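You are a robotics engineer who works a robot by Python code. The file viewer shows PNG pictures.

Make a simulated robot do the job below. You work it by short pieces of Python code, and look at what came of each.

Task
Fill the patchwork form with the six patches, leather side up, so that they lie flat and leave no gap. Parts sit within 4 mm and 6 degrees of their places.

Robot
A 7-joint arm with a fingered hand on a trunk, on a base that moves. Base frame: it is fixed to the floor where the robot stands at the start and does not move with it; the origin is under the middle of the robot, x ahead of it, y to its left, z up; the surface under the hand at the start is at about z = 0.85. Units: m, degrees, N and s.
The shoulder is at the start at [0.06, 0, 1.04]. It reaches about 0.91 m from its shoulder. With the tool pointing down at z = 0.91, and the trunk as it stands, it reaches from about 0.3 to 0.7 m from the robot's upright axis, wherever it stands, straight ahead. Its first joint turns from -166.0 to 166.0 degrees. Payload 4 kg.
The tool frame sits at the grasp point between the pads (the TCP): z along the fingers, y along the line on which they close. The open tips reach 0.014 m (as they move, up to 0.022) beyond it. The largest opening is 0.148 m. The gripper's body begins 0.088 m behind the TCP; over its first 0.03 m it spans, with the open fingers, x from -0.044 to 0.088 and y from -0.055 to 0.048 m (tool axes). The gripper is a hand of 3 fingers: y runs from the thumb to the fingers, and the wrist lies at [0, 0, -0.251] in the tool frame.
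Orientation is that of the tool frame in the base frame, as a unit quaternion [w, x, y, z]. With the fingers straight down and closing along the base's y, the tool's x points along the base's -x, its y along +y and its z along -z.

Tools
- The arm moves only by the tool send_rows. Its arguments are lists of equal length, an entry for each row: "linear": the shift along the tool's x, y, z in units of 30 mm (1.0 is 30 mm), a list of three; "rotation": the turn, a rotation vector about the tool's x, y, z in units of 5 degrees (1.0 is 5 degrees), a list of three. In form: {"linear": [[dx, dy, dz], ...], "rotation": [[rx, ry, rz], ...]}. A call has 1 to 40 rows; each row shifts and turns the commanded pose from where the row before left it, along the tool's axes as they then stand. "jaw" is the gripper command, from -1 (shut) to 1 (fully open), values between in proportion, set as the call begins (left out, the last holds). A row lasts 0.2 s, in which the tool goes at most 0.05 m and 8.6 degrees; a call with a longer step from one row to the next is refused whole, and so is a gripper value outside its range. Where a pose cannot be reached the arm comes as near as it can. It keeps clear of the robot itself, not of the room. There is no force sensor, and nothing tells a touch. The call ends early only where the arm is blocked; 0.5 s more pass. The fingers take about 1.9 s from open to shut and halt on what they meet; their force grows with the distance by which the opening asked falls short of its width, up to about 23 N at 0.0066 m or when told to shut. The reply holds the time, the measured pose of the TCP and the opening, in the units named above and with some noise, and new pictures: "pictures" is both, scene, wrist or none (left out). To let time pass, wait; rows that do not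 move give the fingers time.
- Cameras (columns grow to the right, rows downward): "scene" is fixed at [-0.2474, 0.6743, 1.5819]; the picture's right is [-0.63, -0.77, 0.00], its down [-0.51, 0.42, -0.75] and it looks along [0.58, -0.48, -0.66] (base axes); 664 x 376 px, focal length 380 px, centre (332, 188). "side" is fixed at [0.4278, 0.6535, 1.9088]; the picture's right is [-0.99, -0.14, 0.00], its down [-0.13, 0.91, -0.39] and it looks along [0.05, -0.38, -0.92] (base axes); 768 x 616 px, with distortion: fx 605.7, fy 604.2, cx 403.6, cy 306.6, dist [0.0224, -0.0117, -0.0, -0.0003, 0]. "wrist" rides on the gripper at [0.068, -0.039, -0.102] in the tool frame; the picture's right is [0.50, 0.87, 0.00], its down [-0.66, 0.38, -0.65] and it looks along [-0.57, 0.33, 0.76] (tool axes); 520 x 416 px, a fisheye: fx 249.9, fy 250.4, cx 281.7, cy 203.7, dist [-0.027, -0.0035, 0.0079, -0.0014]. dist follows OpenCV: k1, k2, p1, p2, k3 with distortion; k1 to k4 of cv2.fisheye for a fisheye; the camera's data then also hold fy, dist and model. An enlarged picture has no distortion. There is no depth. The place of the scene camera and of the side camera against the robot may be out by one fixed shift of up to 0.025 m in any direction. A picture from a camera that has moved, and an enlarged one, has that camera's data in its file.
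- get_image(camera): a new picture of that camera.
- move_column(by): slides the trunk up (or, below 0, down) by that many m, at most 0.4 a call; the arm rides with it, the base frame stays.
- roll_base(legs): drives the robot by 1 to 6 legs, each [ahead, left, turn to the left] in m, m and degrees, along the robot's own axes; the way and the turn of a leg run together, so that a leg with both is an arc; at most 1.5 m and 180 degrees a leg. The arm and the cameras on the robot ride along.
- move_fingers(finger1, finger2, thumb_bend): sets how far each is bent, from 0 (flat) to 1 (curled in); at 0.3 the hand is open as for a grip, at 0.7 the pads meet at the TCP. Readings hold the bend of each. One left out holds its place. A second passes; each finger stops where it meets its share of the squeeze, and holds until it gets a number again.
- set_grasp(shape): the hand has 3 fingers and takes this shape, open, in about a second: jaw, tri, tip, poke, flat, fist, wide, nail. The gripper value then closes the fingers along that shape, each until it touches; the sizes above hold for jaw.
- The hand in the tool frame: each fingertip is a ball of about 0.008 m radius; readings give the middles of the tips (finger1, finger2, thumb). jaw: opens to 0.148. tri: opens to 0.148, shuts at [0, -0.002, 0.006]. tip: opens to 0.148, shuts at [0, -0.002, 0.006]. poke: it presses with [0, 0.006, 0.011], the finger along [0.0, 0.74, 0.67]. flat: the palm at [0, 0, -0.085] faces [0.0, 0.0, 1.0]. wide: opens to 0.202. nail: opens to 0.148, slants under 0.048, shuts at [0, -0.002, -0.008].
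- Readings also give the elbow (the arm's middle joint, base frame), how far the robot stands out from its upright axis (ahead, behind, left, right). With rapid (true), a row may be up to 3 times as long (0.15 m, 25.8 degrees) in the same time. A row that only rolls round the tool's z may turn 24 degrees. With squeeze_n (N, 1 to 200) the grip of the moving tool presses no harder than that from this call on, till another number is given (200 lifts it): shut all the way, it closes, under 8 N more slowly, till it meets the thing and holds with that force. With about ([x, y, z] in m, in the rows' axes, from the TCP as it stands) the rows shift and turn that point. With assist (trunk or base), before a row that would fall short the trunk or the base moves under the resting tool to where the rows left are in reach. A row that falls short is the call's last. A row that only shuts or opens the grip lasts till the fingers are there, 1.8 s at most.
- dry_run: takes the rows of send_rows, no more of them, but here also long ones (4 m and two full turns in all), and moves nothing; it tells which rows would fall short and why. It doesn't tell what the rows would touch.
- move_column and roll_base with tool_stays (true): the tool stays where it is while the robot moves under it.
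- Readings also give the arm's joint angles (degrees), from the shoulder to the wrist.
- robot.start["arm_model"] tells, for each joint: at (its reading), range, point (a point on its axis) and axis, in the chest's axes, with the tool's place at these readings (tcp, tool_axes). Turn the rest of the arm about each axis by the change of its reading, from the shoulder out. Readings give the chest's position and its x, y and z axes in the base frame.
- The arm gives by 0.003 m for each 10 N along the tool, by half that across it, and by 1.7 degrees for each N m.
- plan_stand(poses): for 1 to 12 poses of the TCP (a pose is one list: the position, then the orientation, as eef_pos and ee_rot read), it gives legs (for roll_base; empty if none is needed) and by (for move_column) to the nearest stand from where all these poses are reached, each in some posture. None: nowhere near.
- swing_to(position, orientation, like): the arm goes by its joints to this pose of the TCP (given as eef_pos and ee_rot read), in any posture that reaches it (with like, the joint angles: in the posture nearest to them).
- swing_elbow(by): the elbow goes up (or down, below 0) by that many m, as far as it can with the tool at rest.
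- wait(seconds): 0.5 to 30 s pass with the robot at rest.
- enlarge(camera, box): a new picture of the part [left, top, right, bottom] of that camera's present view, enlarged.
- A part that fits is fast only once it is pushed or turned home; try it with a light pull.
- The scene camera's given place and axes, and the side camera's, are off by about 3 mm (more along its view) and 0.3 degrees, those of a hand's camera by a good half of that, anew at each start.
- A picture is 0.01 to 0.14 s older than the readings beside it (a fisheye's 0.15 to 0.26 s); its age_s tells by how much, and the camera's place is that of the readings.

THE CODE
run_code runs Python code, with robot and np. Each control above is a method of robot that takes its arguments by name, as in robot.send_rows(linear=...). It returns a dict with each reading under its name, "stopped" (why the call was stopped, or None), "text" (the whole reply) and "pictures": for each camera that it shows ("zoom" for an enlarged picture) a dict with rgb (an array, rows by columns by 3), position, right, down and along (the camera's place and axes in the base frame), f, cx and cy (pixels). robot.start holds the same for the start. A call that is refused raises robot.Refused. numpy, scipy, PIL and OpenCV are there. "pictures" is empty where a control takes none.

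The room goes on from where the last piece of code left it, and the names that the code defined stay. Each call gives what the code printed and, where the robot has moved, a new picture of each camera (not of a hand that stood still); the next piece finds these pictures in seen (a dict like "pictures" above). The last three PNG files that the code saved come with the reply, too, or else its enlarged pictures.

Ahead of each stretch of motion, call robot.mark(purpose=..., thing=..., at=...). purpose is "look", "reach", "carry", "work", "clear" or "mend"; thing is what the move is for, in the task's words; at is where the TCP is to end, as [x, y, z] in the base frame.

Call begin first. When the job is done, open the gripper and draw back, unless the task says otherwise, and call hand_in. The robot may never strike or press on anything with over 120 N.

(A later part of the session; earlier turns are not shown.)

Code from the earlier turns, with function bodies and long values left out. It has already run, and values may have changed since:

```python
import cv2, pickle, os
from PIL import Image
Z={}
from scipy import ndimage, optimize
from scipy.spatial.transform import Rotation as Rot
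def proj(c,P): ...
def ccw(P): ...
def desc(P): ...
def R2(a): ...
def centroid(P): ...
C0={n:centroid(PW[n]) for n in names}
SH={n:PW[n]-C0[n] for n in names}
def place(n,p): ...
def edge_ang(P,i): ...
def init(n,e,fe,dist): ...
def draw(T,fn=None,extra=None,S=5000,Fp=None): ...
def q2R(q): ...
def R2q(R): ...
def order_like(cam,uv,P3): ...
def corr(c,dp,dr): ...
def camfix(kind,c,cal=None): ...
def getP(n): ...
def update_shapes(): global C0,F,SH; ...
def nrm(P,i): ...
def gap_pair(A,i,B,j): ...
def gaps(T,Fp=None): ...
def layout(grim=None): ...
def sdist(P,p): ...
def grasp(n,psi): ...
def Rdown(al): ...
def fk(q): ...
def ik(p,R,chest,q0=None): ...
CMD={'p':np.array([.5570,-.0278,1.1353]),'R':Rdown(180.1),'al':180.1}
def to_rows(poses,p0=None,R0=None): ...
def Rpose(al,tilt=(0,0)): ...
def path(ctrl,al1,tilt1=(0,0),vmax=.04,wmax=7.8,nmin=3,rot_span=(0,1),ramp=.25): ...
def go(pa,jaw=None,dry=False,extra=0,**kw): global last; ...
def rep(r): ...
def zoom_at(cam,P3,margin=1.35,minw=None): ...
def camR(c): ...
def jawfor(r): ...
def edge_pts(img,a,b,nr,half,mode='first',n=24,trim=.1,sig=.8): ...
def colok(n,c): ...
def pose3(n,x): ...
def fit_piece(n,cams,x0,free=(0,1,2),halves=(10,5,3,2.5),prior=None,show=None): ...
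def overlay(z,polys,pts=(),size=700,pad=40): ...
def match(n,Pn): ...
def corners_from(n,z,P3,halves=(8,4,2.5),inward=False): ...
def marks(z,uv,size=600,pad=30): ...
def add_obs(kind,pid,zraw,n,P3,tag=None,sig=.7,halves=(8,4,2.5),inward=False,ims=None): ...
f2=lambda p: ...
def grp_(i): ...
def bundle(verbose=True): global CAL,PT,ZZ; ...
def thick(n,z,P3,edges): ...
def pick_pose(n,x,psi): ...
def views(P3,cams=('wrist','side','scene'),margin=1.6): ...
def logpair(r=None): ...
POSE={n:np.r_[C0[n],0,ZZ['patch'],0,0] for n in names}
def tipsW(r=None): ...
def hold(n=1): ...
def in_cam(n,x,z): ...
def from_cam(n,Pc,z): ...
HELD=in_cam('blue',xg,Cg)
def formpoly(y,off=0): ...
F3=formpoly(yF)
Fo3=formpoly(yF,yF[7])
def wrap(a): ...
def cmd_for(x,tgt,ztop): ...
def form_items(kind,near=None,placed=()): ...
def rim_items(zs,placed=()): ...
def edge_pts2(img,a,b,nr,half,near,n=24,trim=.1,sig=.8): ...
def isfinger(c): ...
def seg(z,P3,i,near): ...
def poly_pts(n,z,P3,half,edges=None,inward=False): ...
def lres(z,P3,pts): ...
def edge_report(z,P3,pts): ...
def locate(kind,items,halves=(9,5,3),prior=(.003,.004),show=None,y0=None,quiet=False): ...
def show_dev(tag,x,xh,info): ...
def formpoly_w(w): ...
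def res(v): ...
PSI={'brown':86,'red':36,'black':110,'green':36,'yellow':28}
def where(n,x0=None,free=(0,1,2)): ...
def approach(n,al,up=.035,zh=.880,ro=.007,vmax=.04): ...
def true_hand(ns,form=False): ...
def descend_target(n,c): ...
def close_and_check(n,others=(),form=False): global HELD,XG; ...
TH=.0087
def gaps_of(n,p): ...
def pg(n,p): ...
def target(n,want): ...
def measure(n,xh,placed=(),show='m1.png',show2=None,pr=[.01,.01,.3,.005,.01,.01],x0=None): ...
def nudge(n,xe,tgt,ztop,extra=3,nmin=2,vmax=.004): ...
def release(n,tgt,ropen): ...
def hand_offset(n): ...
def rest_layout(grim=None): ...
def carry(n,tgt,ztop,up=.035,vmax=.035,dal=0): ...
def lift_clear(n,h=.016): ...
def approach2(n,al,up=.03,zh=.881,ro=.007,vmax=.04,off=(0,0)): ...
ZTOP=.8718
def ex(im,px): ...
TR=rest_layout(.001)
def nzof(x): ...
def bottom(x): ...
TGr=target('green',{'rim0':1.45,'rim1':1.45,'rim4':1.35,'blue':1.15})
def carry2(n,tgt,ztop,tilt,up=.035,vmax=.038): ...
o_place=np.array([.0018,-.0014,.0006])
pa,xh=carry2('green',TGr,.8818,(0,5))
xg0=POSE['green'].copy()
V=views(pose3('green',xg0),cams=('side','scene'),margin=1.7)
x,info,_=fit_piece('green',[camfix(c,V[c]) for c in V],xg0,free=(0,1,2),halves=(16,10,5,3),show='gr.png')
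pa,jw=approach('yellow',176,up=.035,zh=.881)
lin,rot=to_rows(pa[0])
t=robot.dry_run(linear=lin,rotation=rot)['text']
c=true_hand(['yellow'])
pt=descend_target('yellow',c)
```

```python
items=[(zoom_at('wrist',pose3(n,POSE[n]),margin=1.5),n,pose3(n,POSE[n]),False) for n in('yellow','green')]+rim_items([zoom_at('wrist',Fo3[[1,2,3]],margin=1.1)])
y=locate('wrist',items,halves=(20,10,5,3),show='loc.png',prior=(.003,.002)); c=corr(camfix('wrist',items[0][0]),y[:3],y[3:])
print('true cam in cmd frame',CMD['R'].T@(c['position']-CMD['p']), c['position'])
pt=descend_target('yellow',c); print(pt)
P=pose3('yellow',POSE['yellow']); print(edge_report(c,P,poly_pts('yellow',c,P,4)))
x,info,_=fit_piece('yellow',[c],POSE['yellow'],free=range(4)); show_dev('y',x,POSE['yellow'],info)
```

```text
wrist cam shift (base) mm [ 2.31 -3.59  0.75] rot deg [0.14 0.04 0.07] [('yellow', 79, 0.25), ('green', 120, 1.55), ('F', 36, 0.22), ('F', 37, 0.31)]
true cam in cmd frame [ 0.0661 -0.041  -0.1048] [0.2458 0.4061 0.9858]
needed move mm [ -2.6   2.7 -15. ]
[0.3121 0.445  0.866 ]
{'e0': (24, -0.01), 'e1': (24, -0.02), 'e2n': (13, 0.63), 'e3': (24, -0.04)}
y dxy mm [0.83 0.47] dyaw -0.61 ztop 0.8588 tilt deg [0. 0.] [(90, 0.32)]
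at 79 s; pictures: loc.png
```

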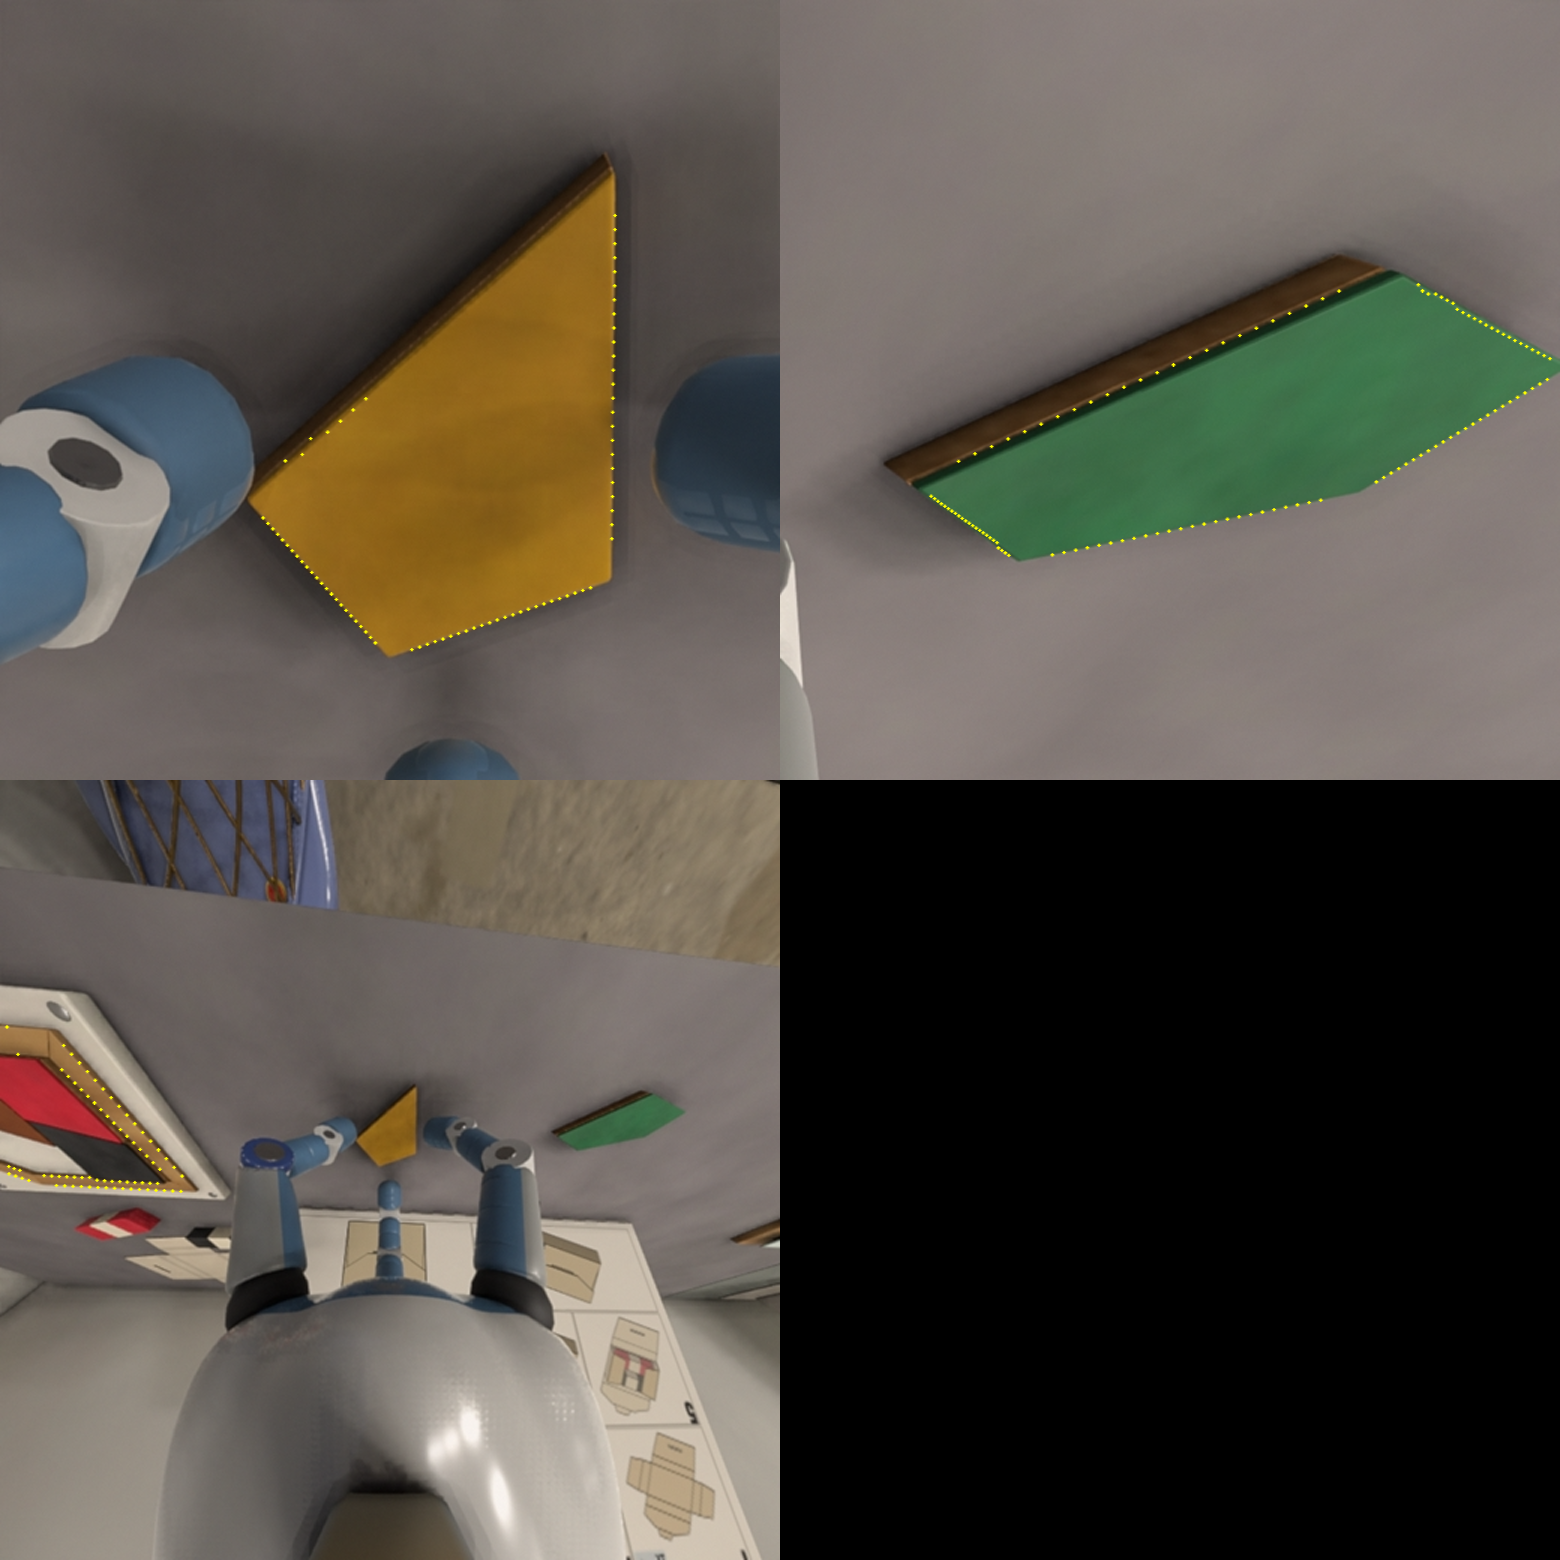

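```python
_pp=poly_pts
def poly_pts(n,z,P3,half,edges=None,inward=False):
    if n!='yellow': return _pp(n,z,P3,half,edges,inward)
    img=z['rgb'].astype(float); cen=proj(z,P3).mean(0); res=[]
    for i in range(len(P3)):
        a,b=seg(z,P3,i,False); d=(b-a)/np.linalg.norm(b-a); nr=np.array([d[1],-d[0]])
        if nr@(a-cen)<0: nr=-nr
        res+=[((i,False),p) for p,ci,co in edge_pts2(img,a,b,nr,half,False) if ci[0]>70 and ci[1]>2.2*ci[2] and ci[0]>1.15*ci[1] and not isfinger(co)]
    return res
n='yellow'; cams=[camfix('side',Z['side',n]),camfix('scene',Z['scene',n])]; P=getP(n).copy(); m=4
for h in(3,2.5):
    PTS=[poly_pts(n,z,P,h) for z in cams]; mk=lambda v:np.c_[v[:2*m].reshape(-1,2),np.full(m,v[-1])]
    s=optimize.least_squares(lambda v:np.concatenate([lres(z,mk(v),p)*w for z,p,w in zip(cams,PTS,(1,.7))]+[(v[:-1]-getP(n)[:,:2].ravel())/.001,[(v[-1]-ZZ['patch'])/.0001]]),np.r_[P[:,:2].ravel(),P[0,2]],loss='cauchy',x_scale=1e-3); P=mk(s.x)
desc(SH[n]); desc(P[:,:2]); print(P[0,2],[edge_report(z,P,p) for z,p in zip(cams,PTS)])
C0[n]=centroid(P[:,:2]); SH[n]=P[:,:2]-C0[n]; POSE[n]=np.r_[C0[n],0,.8598,0,0]
items[0]=(items[0][0],n,pose3(n,POSE[n]),False)
y=locate('wrist',items,halves=(20,10,5,3),prior=(.003,.002)); c=corr(camfix('wrist',items[0][0]),y[:3],y[3:])
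P=pose3(n,POSE[n]); print(edge_report(c,P,poly_pts(n,c,P,4)))
pt=descend_target(n,c); print(pt); pt[2]=min(pt[2],.8660); pt[2]=max(pt[2],.8655)
r=go(path([np.r_[pt[:2],CMD['p'][2]-.002],pt],CMD['al'],vmax=.007))
r=close_and_check('yellow',others=['green'])
print('pick',hand_offset('yellow')*1000)
```

```text
area 1826 len [34.6 53.5 60.3 31.9] ang [ 99.2 109.   52.5  99.3]
  area 1849 len [34.7 54.  60.5 32.2] ang [ 99.4 108.9  52.5  99.2]
0.8597598092921825 [{'e0': (24, 0.0), 'e1': (24, -0.01), 'e2': (24, 0.02), 'e3': (24, 0.02)}, {'e0': (24, -0.0), 'e1': (24, 0.06), 'e2': (24, -0.08), 'e3': (24, -0.09)}]
wrist cam shift (base) mm [ 2.52 -2.82  0.9 ] rot deg [-0.01  0.13 -0.03] [('yellow', 96, 0.11), ('green', 120, 0.33), ('F', 37, 0.36), ('F', 37, 0.12)]
{'e0': (24, -0.01), 'e1': (24, 0.03), 'e2': (24, 0.02), 'e3': (24, 0.01)}
needed move mm [ -2.7   2.4 -15. ]
[0.312  0.4447 0.866 ]
t 80.4 stopped None pos [0.3132, 0.444, 0.8665] err mm [ 1.2 -0.7  0.5] rot err [ 0.11 -0.   -0.08]
  gap 0.0545 bend [0.56, 0.55, 0.56] tips [[0.0304, 0.0163, 0.0057], [-0.0311, 0.0185, 0.0062], [-0.0002, -0.0347, 0.006]] 
  joints [-65.6, 36.2, 9.4, 92.9, -7.1, 51.3, -8.1] chest [0.1012, -0.0336, 1.0399]
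t 81.9 stopped None pos [0.3132, 0.4442, 0.8669] err mm [ 1.2 -0.5  0.9] rot err [ 0.23 -0.01 -0.08]
  gap 0.0407 bend [0.6, 0.59, 0.6] tips [[0.0233, 0.0139, 0.0055], [-0.0245, 0.015, 0.0045], [0.0, -0.0266, 0.0044]] 
  joints [-65.6, 36.2, 9.4, 93.0, -7.0, 51.3, -8.1] chest [0.1012, -0.0336, 1.0399]
cam in tool [ 0.0664 -0.0375 -0.1019] cam in cmd [ 0.0651 -0.0382 -0.1027]
gripped dxy mm [0.68 0.69] dyaw 1.59 ztop 0.8598 tilt deg [0. 0.] [(13, 0.19), (42, 0.19)]
wrist cam shift (base) mm [ 2.17 -3.01  1.7 ] rot deg [-0.43  0.73 -0.08] [('yellow', 82, 0.61), ('green', 78, 0.26)]
cam z 0.9716048092152493
pick [ 3.405  -2.2708  2.1048]
at 82 s; pictures: scene, wrist, side, grip.png
```

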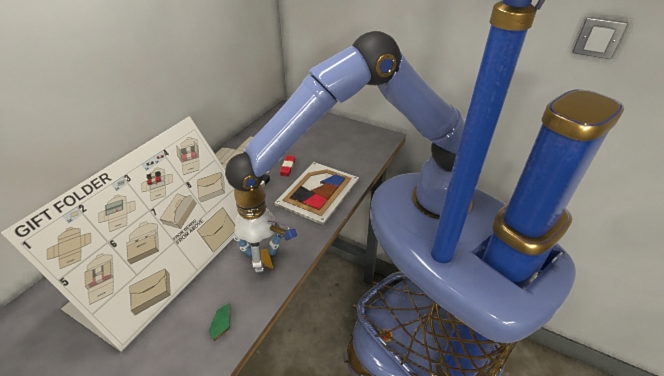

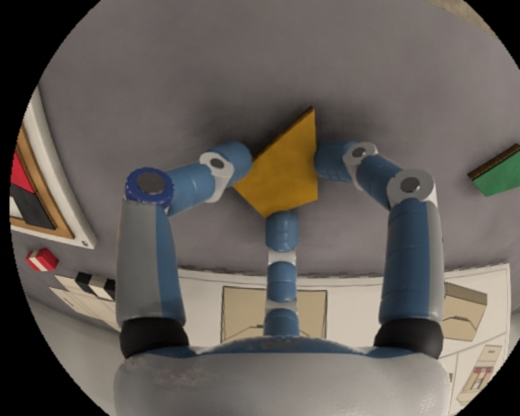

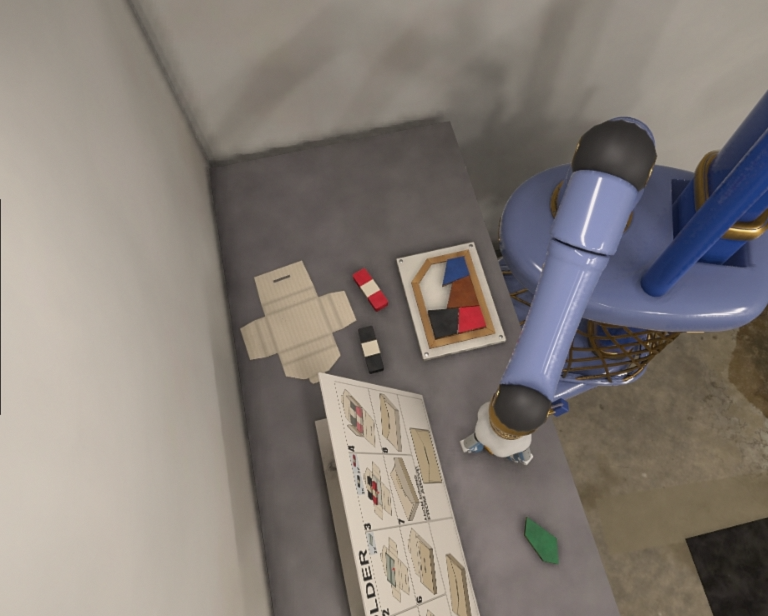

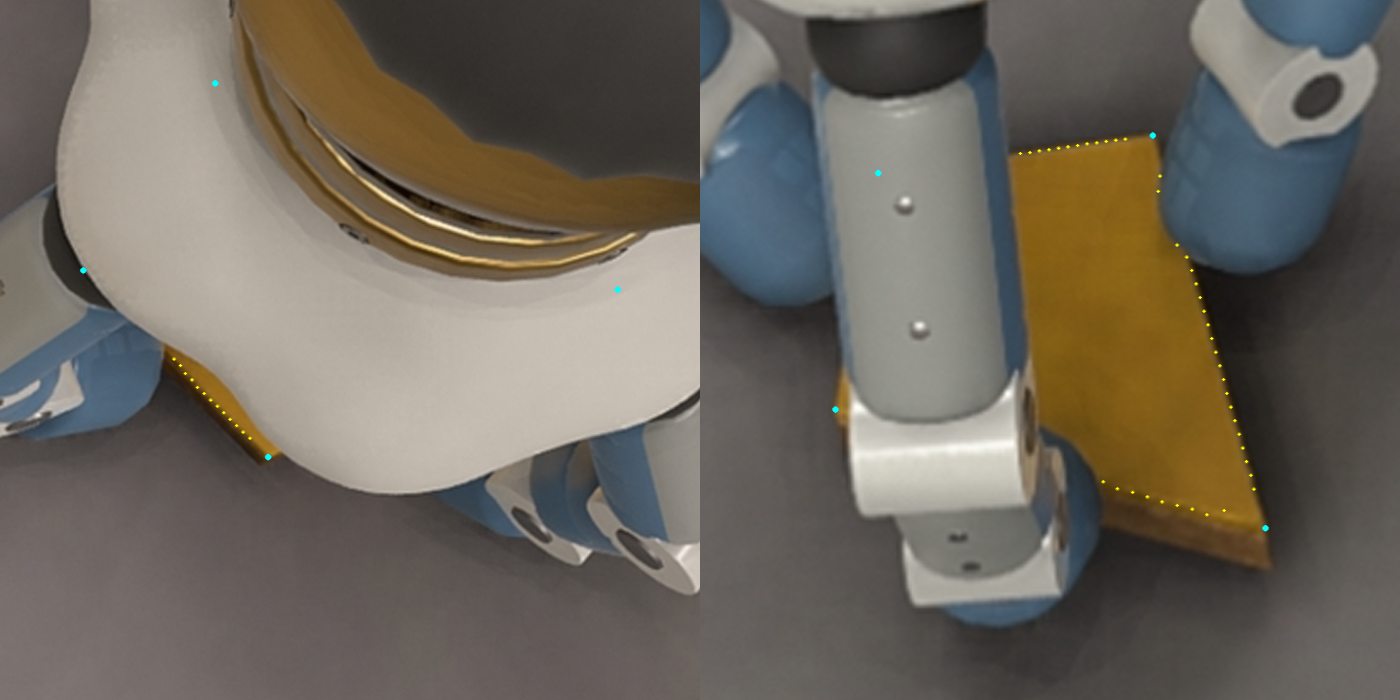

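```python
def lift_check(n):
    global HELD,XG
    robot.mark(purpose='carry',thing='the %s patch'%n,at=[float(TR[n][0]),float(TR[n][1]),0.887])
    r=go(path([CMD['p']+[0,0,.016]],CMD['al'],vmax=.007))
    XG=XG+[0,0,0,.016,0,0]
    V=views(pose3(n,XG),margin=1.9); zw=camfix('wrist',V['wrist']); x0=from_cam(n,HELD,zw)
    x,info,_=fit_piece(n,[zw],x0,free=range(6),prior=[.003,.003,.1,.003,.05,.05],halves=(7,4,3),show='lift.png'); show_dev('in hand vs grip',x,x0,info)
    return r
r=lift_check('yellow')
```

```text
t 83.0 stopped None pos [0.3132, 0.445, 0.8812] err mm [ 1.2  0.3 -0.8] rot err [ 0.23 -0.01 -0.08]
  gap 0.0403 bend [0.6, 0.59, 0.6] tips [[0.0233, 0.0139, 0.0055], [-0.0235, 0.0152, 0.0054], [0.0, -0.0266, 0.0044]] 
  joints [-65.5, 34.9, 9.7, 92.0, -6.8, 53.4, -8.2] chest [0.1012, -0.0336, 1.0399]
in hand vs grip dxy mm [-0.4 -0.3] dyaw -0.20 ztop 0.8756 tilt deg [-1.07  1.39] [(85, 0.12)]
at 83 s; pictures: scene, wrist, side, lift.png
```

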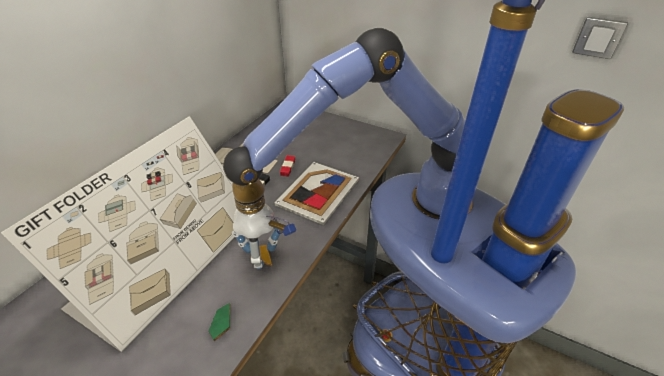

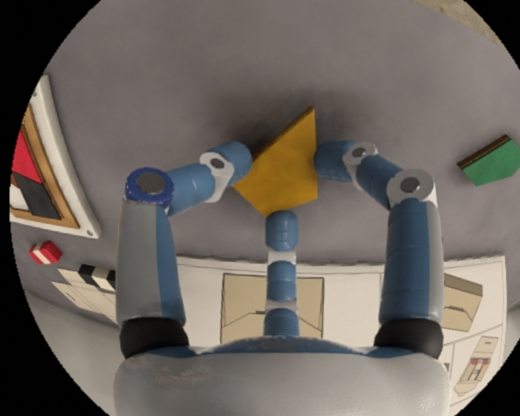

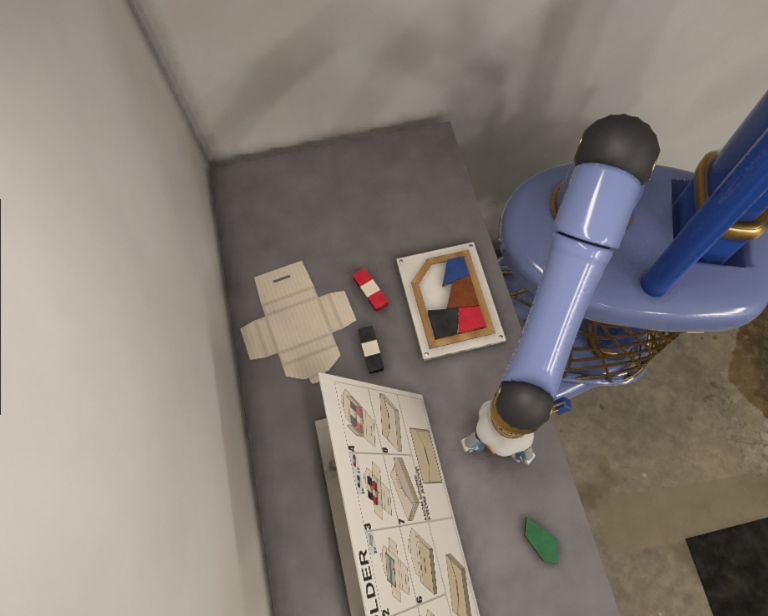

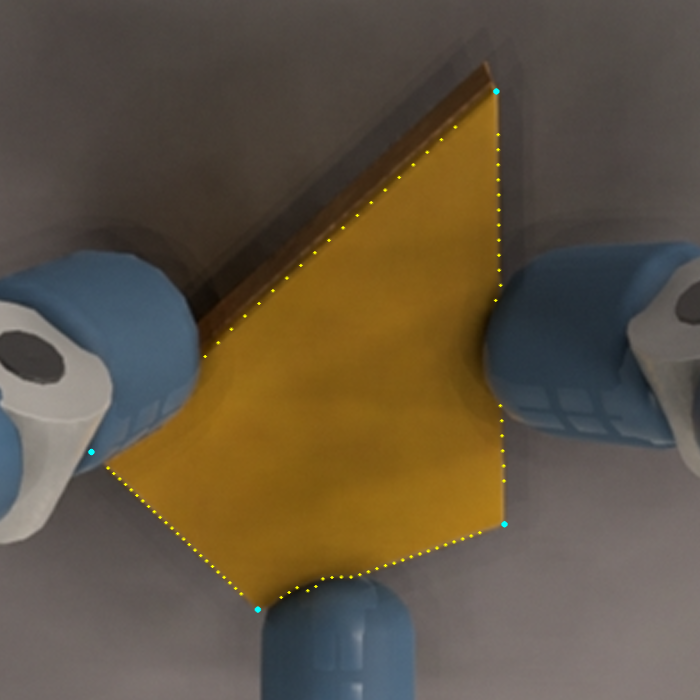

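```python
TY=target('yellow',{'black':1.15,'brown':1.0,'rim1':1.3})
def carry3(n,tgt,ztop,tilt=(0,0),up=.03,vmax=.036):
    op=hand_offset(n); op[2]=np.clip(op[2],-.001,.001); da=wrap(np.degrees(tgt[2]-XG[2])); al=CMD['al']+da; Rn=Rpose(al,tilt)
    d=CMD['R'].T@(np.r_[XG[:2],XG[3]]-CMD['p']-op); nz=Rot.from_rotvec(np.radians([*tilt,0])).apply([0,0,1.])
    top=np.r_[tgt[:2]+TH*nz[:2],ztop]; pt=top-Rn@d-o_place; print(pt,al)
    robot.mark(purpose='carry',thing='the %s patch'%n,at=[float(pt[0]),float(pt[1]),float(pt[2]-.003)])
    p0=CMD['p'].copy()
    pa=path([p0+[0,0,up],p0+[0,0,up*1.3]+.15*(pt-p0),pt+[0,0,up*1.8],pt],al,tilt1=tilt,vmax=vmax,rot_span=(0,.92),ramp=.25)
    print('rows',len(pa[0]),[np.round(q[0],3).tolist() for q in pa[0]])
    lin,rot=to_rows(pa[0]); t=robot.dry_run(linear=lin,rotation=rot)['text']; print(t); assert t.startswith('every row')
    return pa,np.r_[top[:2],tgt[2],ztop,np.radians(tilt)]
pa,xh=carry3('yellow',TY,ZTOP+TH+.003)
r=go(pa,extra=3); logpair()
x,V,zw=measure('yellow',xh,show='m13.png'); print('bottom'); pg('yellow',bottom(x)); print('bottom z',np.round(pose3('yellow',x)[:,2]-TH,4))
```

```text
gaps {'rim1': [1.09, 1.42], 'black': [1.36, 0.98], 'brown': [1.16, 0.76], 'blue': [1.5, 1.67]}
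[0.4386 0.2016 0.8901] 227.50801546805906
rows 12 [[0.312, 0.444, 0.888], [0.317, 0.435, 0.9], [0.329, 0.412, 0.91], [0.344, 0.383, 0.917], [0.359, 0.354, 0.921], [0.375, 0.324, 0.923], [0.39, 0.295, 0.923], [0.406, 0.265, 0.921], [0.421, 0.236, 0.917], [0.433, 0.212, 0.907], [0.438, 0.202, 0.896], [0.439, 0.202, 0.89]]
every row is in reach
fingertips at the last pose, as now bent (base frame): [[0.412, 0.193, 0.885], [0.444, 0.229, 0.884], [0.458, 0.184, 0.885]]
t 86.5 stopped None pos [0.4391, 0.2012, 0.8938] err mm [ 0.5 -0.4  3.7] rot err [-0.21 -0.09  0.03]
  gap 0.0117 bend [0.67, 0.66, 0.67] tips [[0.0122, 0.0075, 0.006], [-0.0135, 0.0074, 0.0058], [-0.0003, -0.0123, 0.0065]] 
  joints [-29.0, 14.9, 12.9, 123.0, -5.3, 42.6, -92.3] chest [0.101, -0.0338, 1.0401]
cam in tool [ 0.0673 -0.0403 -0.0991] cam in cmd [ 0.0671 -0.0406 -0.1031]
wrist cam shift (base) mm [ 2.74 -0.2   1.68] rot deg [0.16 0.52 0.24] [('F', 45, 0.25), ('F', 60, 0.31), ('F', 64, 0.65), ('F', 78, 0.31), ('F', 63, 0.29), ('F', 71, 0.79)]
rigid dxy mm [0.51 0.86] dyaw 0.61 ztop 0.8850 tilt deg [0.57 0.12] 
wrist dxy mm [ 4.43 -0.31] dyaw -10.18 ztop 0.8724 tilt deg [1.07 4.84] [(35, 0.15)]
fixed dxy mm [0.01 0.18] dyaw -7.62 ztop 0.8828 tilt deg [0.38 2.6 ] [(13, 0.96), (21, 0.22)]
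all   dxy mm [-0.05  0.17] dyaw 1.34 ztop 0.8845 tilt deg [ 0.79 -0.08] [(14, 1.09), (10, 0.81), (6, 2.16)]
     {'e1': (6, 0.13), 'e2': (4, -0.33), 'e3': (4, -0.0)}
     {'e0': (2, -0.02), 'e2': (1, 0.76), 'e3': (7, 0.04)}
     {'e0': (4, 1.55), 'e1': (2, -0.28)}
   gaps {'rim1': [0.77, 1.85], 'black': [1.49, 0.29], 'brown': [0.7, 1.56], 'blue': [0.8, 1.43]}
bottom
   gaps {'rim1': [0.71, 1.8], 'black': [1.38, 0.18], 'brown': [0.7, 1.56], 'blue': [0.89, 1.52]}
bottom z [0.8762 0.8761 0.8753 0.8759]
at 87 s; pictures: scene, wrist, side, m13.png
```

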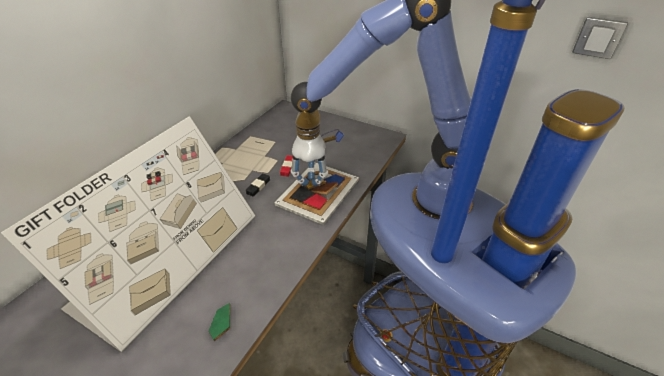

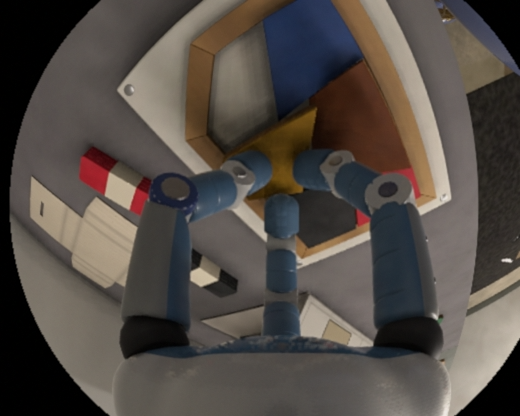

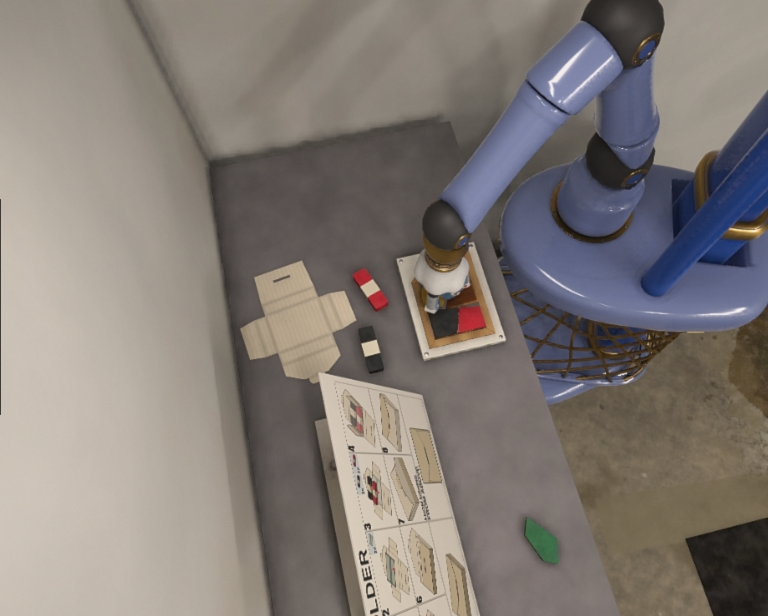

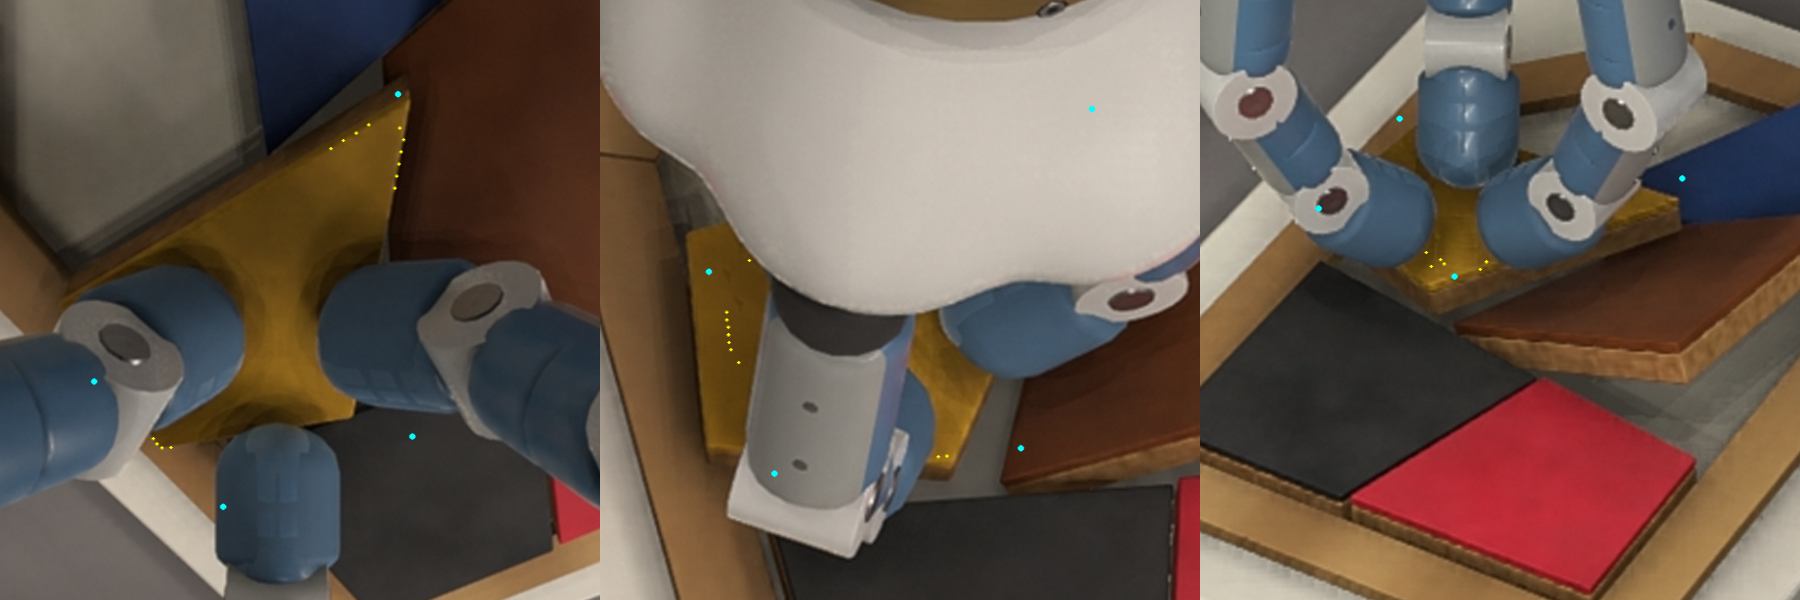

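```python
A={c:zoom_at(c,np.vstack([Fo3,Fo3+[0,0,.02]]),margin=1.0) for c in('side','scene')}
A['wrist']=zoom_at('wrist',F3,margin=1.05)
print({c:A[c]['age_s'] for c in A}, robot.get_image(camera='scene')['taken'])
Image.fromarray(cv2.resize(A['scene']['rgb'],None,fx=2,fy=2,interpolation=cv2.INTER_CUBIC)).save('s1.png')
Image.fromarray(cv2.resize(A['side']['rgb'],None,fx=1.5,fy=1.5,interpolation=cv2.INTER_CUBIC)).save('s2.png')
Image.fromarray(cv2.resize(A['wrist']['rgb'],None,fx=2,fy=2,interpolation=cv2.INTER_CUBIC)).save('s3.png')
```

```text
{'side': 0.027, 'scene': 0.045, 'wrist': 0.245}
at 87 s; pictures: s1.png, s2.png, s3.png
```

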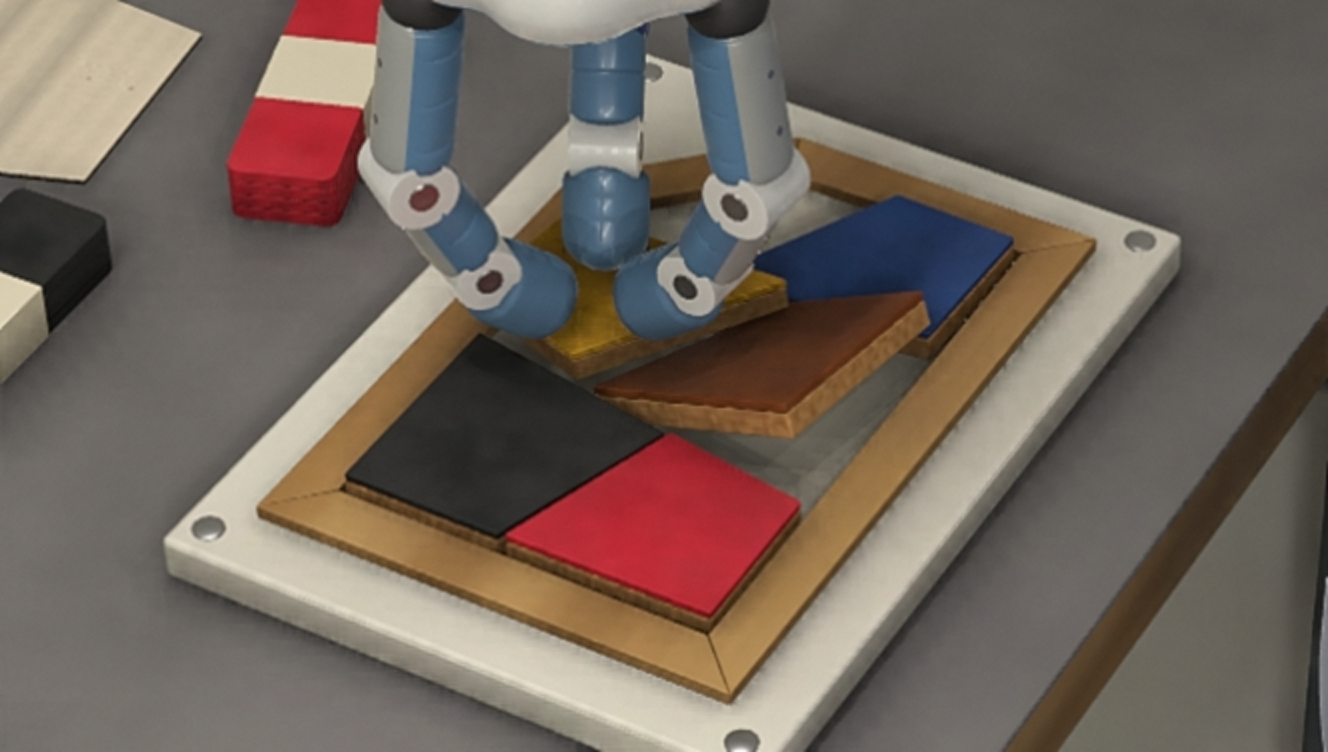

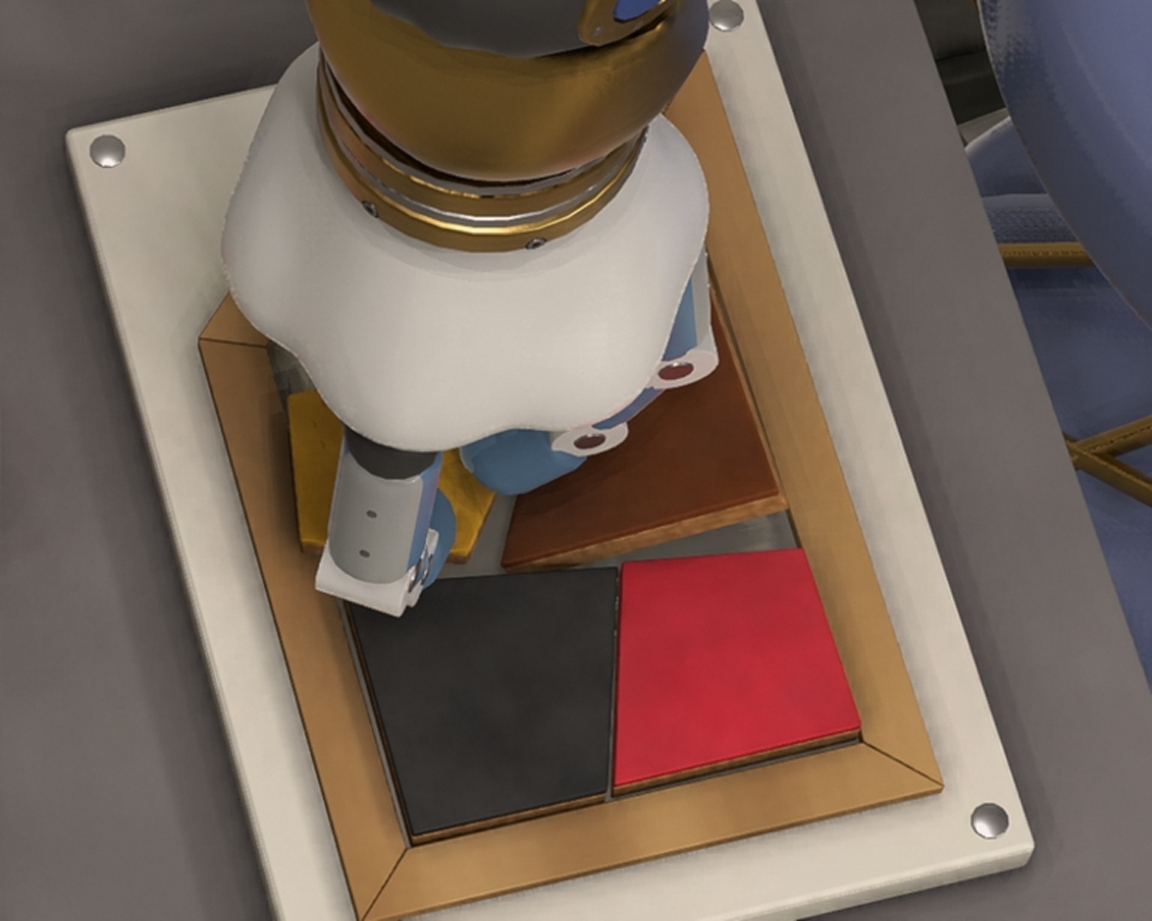

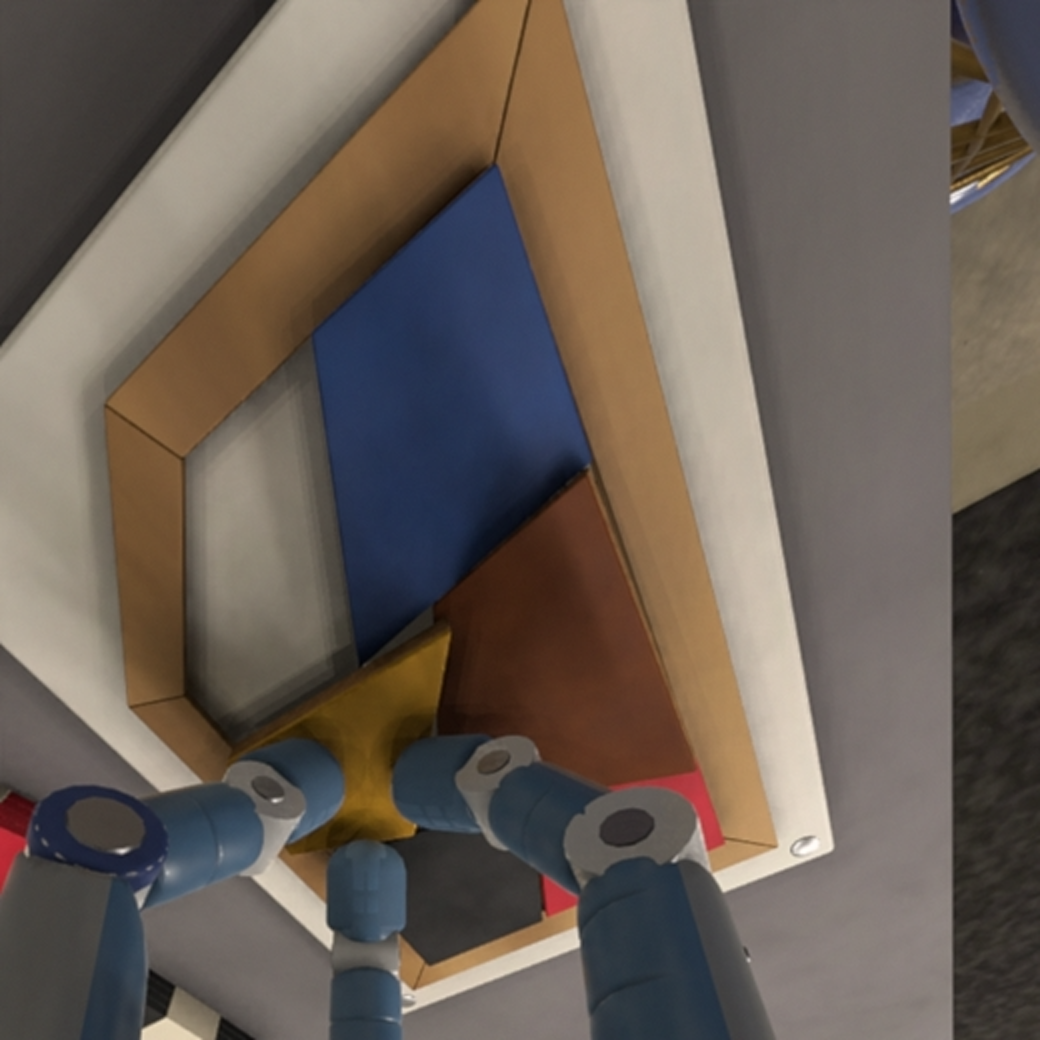

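```python
p0=CMD['p'].copy(); R0=CMD['R']
robot.mark(purpose='mend',thing='the yellow patch, which slipped and presses on the brown one',at=[float(p0[0]),float(p0[1]),float(p0[2]+.02)])
r=go(([(p0+[0,0,h],R0) for h in(.0015,.003,.0045,.006,.008,.011,.016,.02)],CMD['al'],CMD['tilt']),extra=3)
A={c:zoom_at(c,np.vstack([Fo3,Fo3+[0,0,.01]]),margin=1.0) for c in('side','scene')}
A['wrist']=zoom_at('wrist',F3,margin=1.05)
Image.fromarray(cv2.resize(A['scene']['rgb'],None,fx=2,fy=2,interpolation=cv2.INTER_CUBIC)).save('s1.png')
Image.fromarray(cv2.resize(A['side']['rgb'],None,fx=1.5,fy=1.5,interpolation=cv2.INTER_CUBIC)).save('s2.png')
Image.fromarray(cv2.resize(A['wrist']['rgb'],None,fx=2,fy=2,interpolation=cv2.INTER_CUBIC)).save('s3.png')
```

```text
t 88.9 stopped None pos [0.4382, 0.2008, 0.9093] err mm [-0.4 -0.8 -0.8] rot err [-0.16 -0.2   0.14]
  gap 0.0 bend [0.7, 0.7, 0.7] tips [[0.0071, 0.0043, 0.0061], [-0.0062, 0.0049, 0.0069], [0.0007, -0.0068, 0.0048]] 
  joints [-28.5, 12.7, 13.4, 122.2, -4.4, 45.6, -92.9] chest [0.1012, -0.0336, 1.0401]
at 89 s; pictures: scene, wrist, side, s1.png, s2.png, s3.png
```

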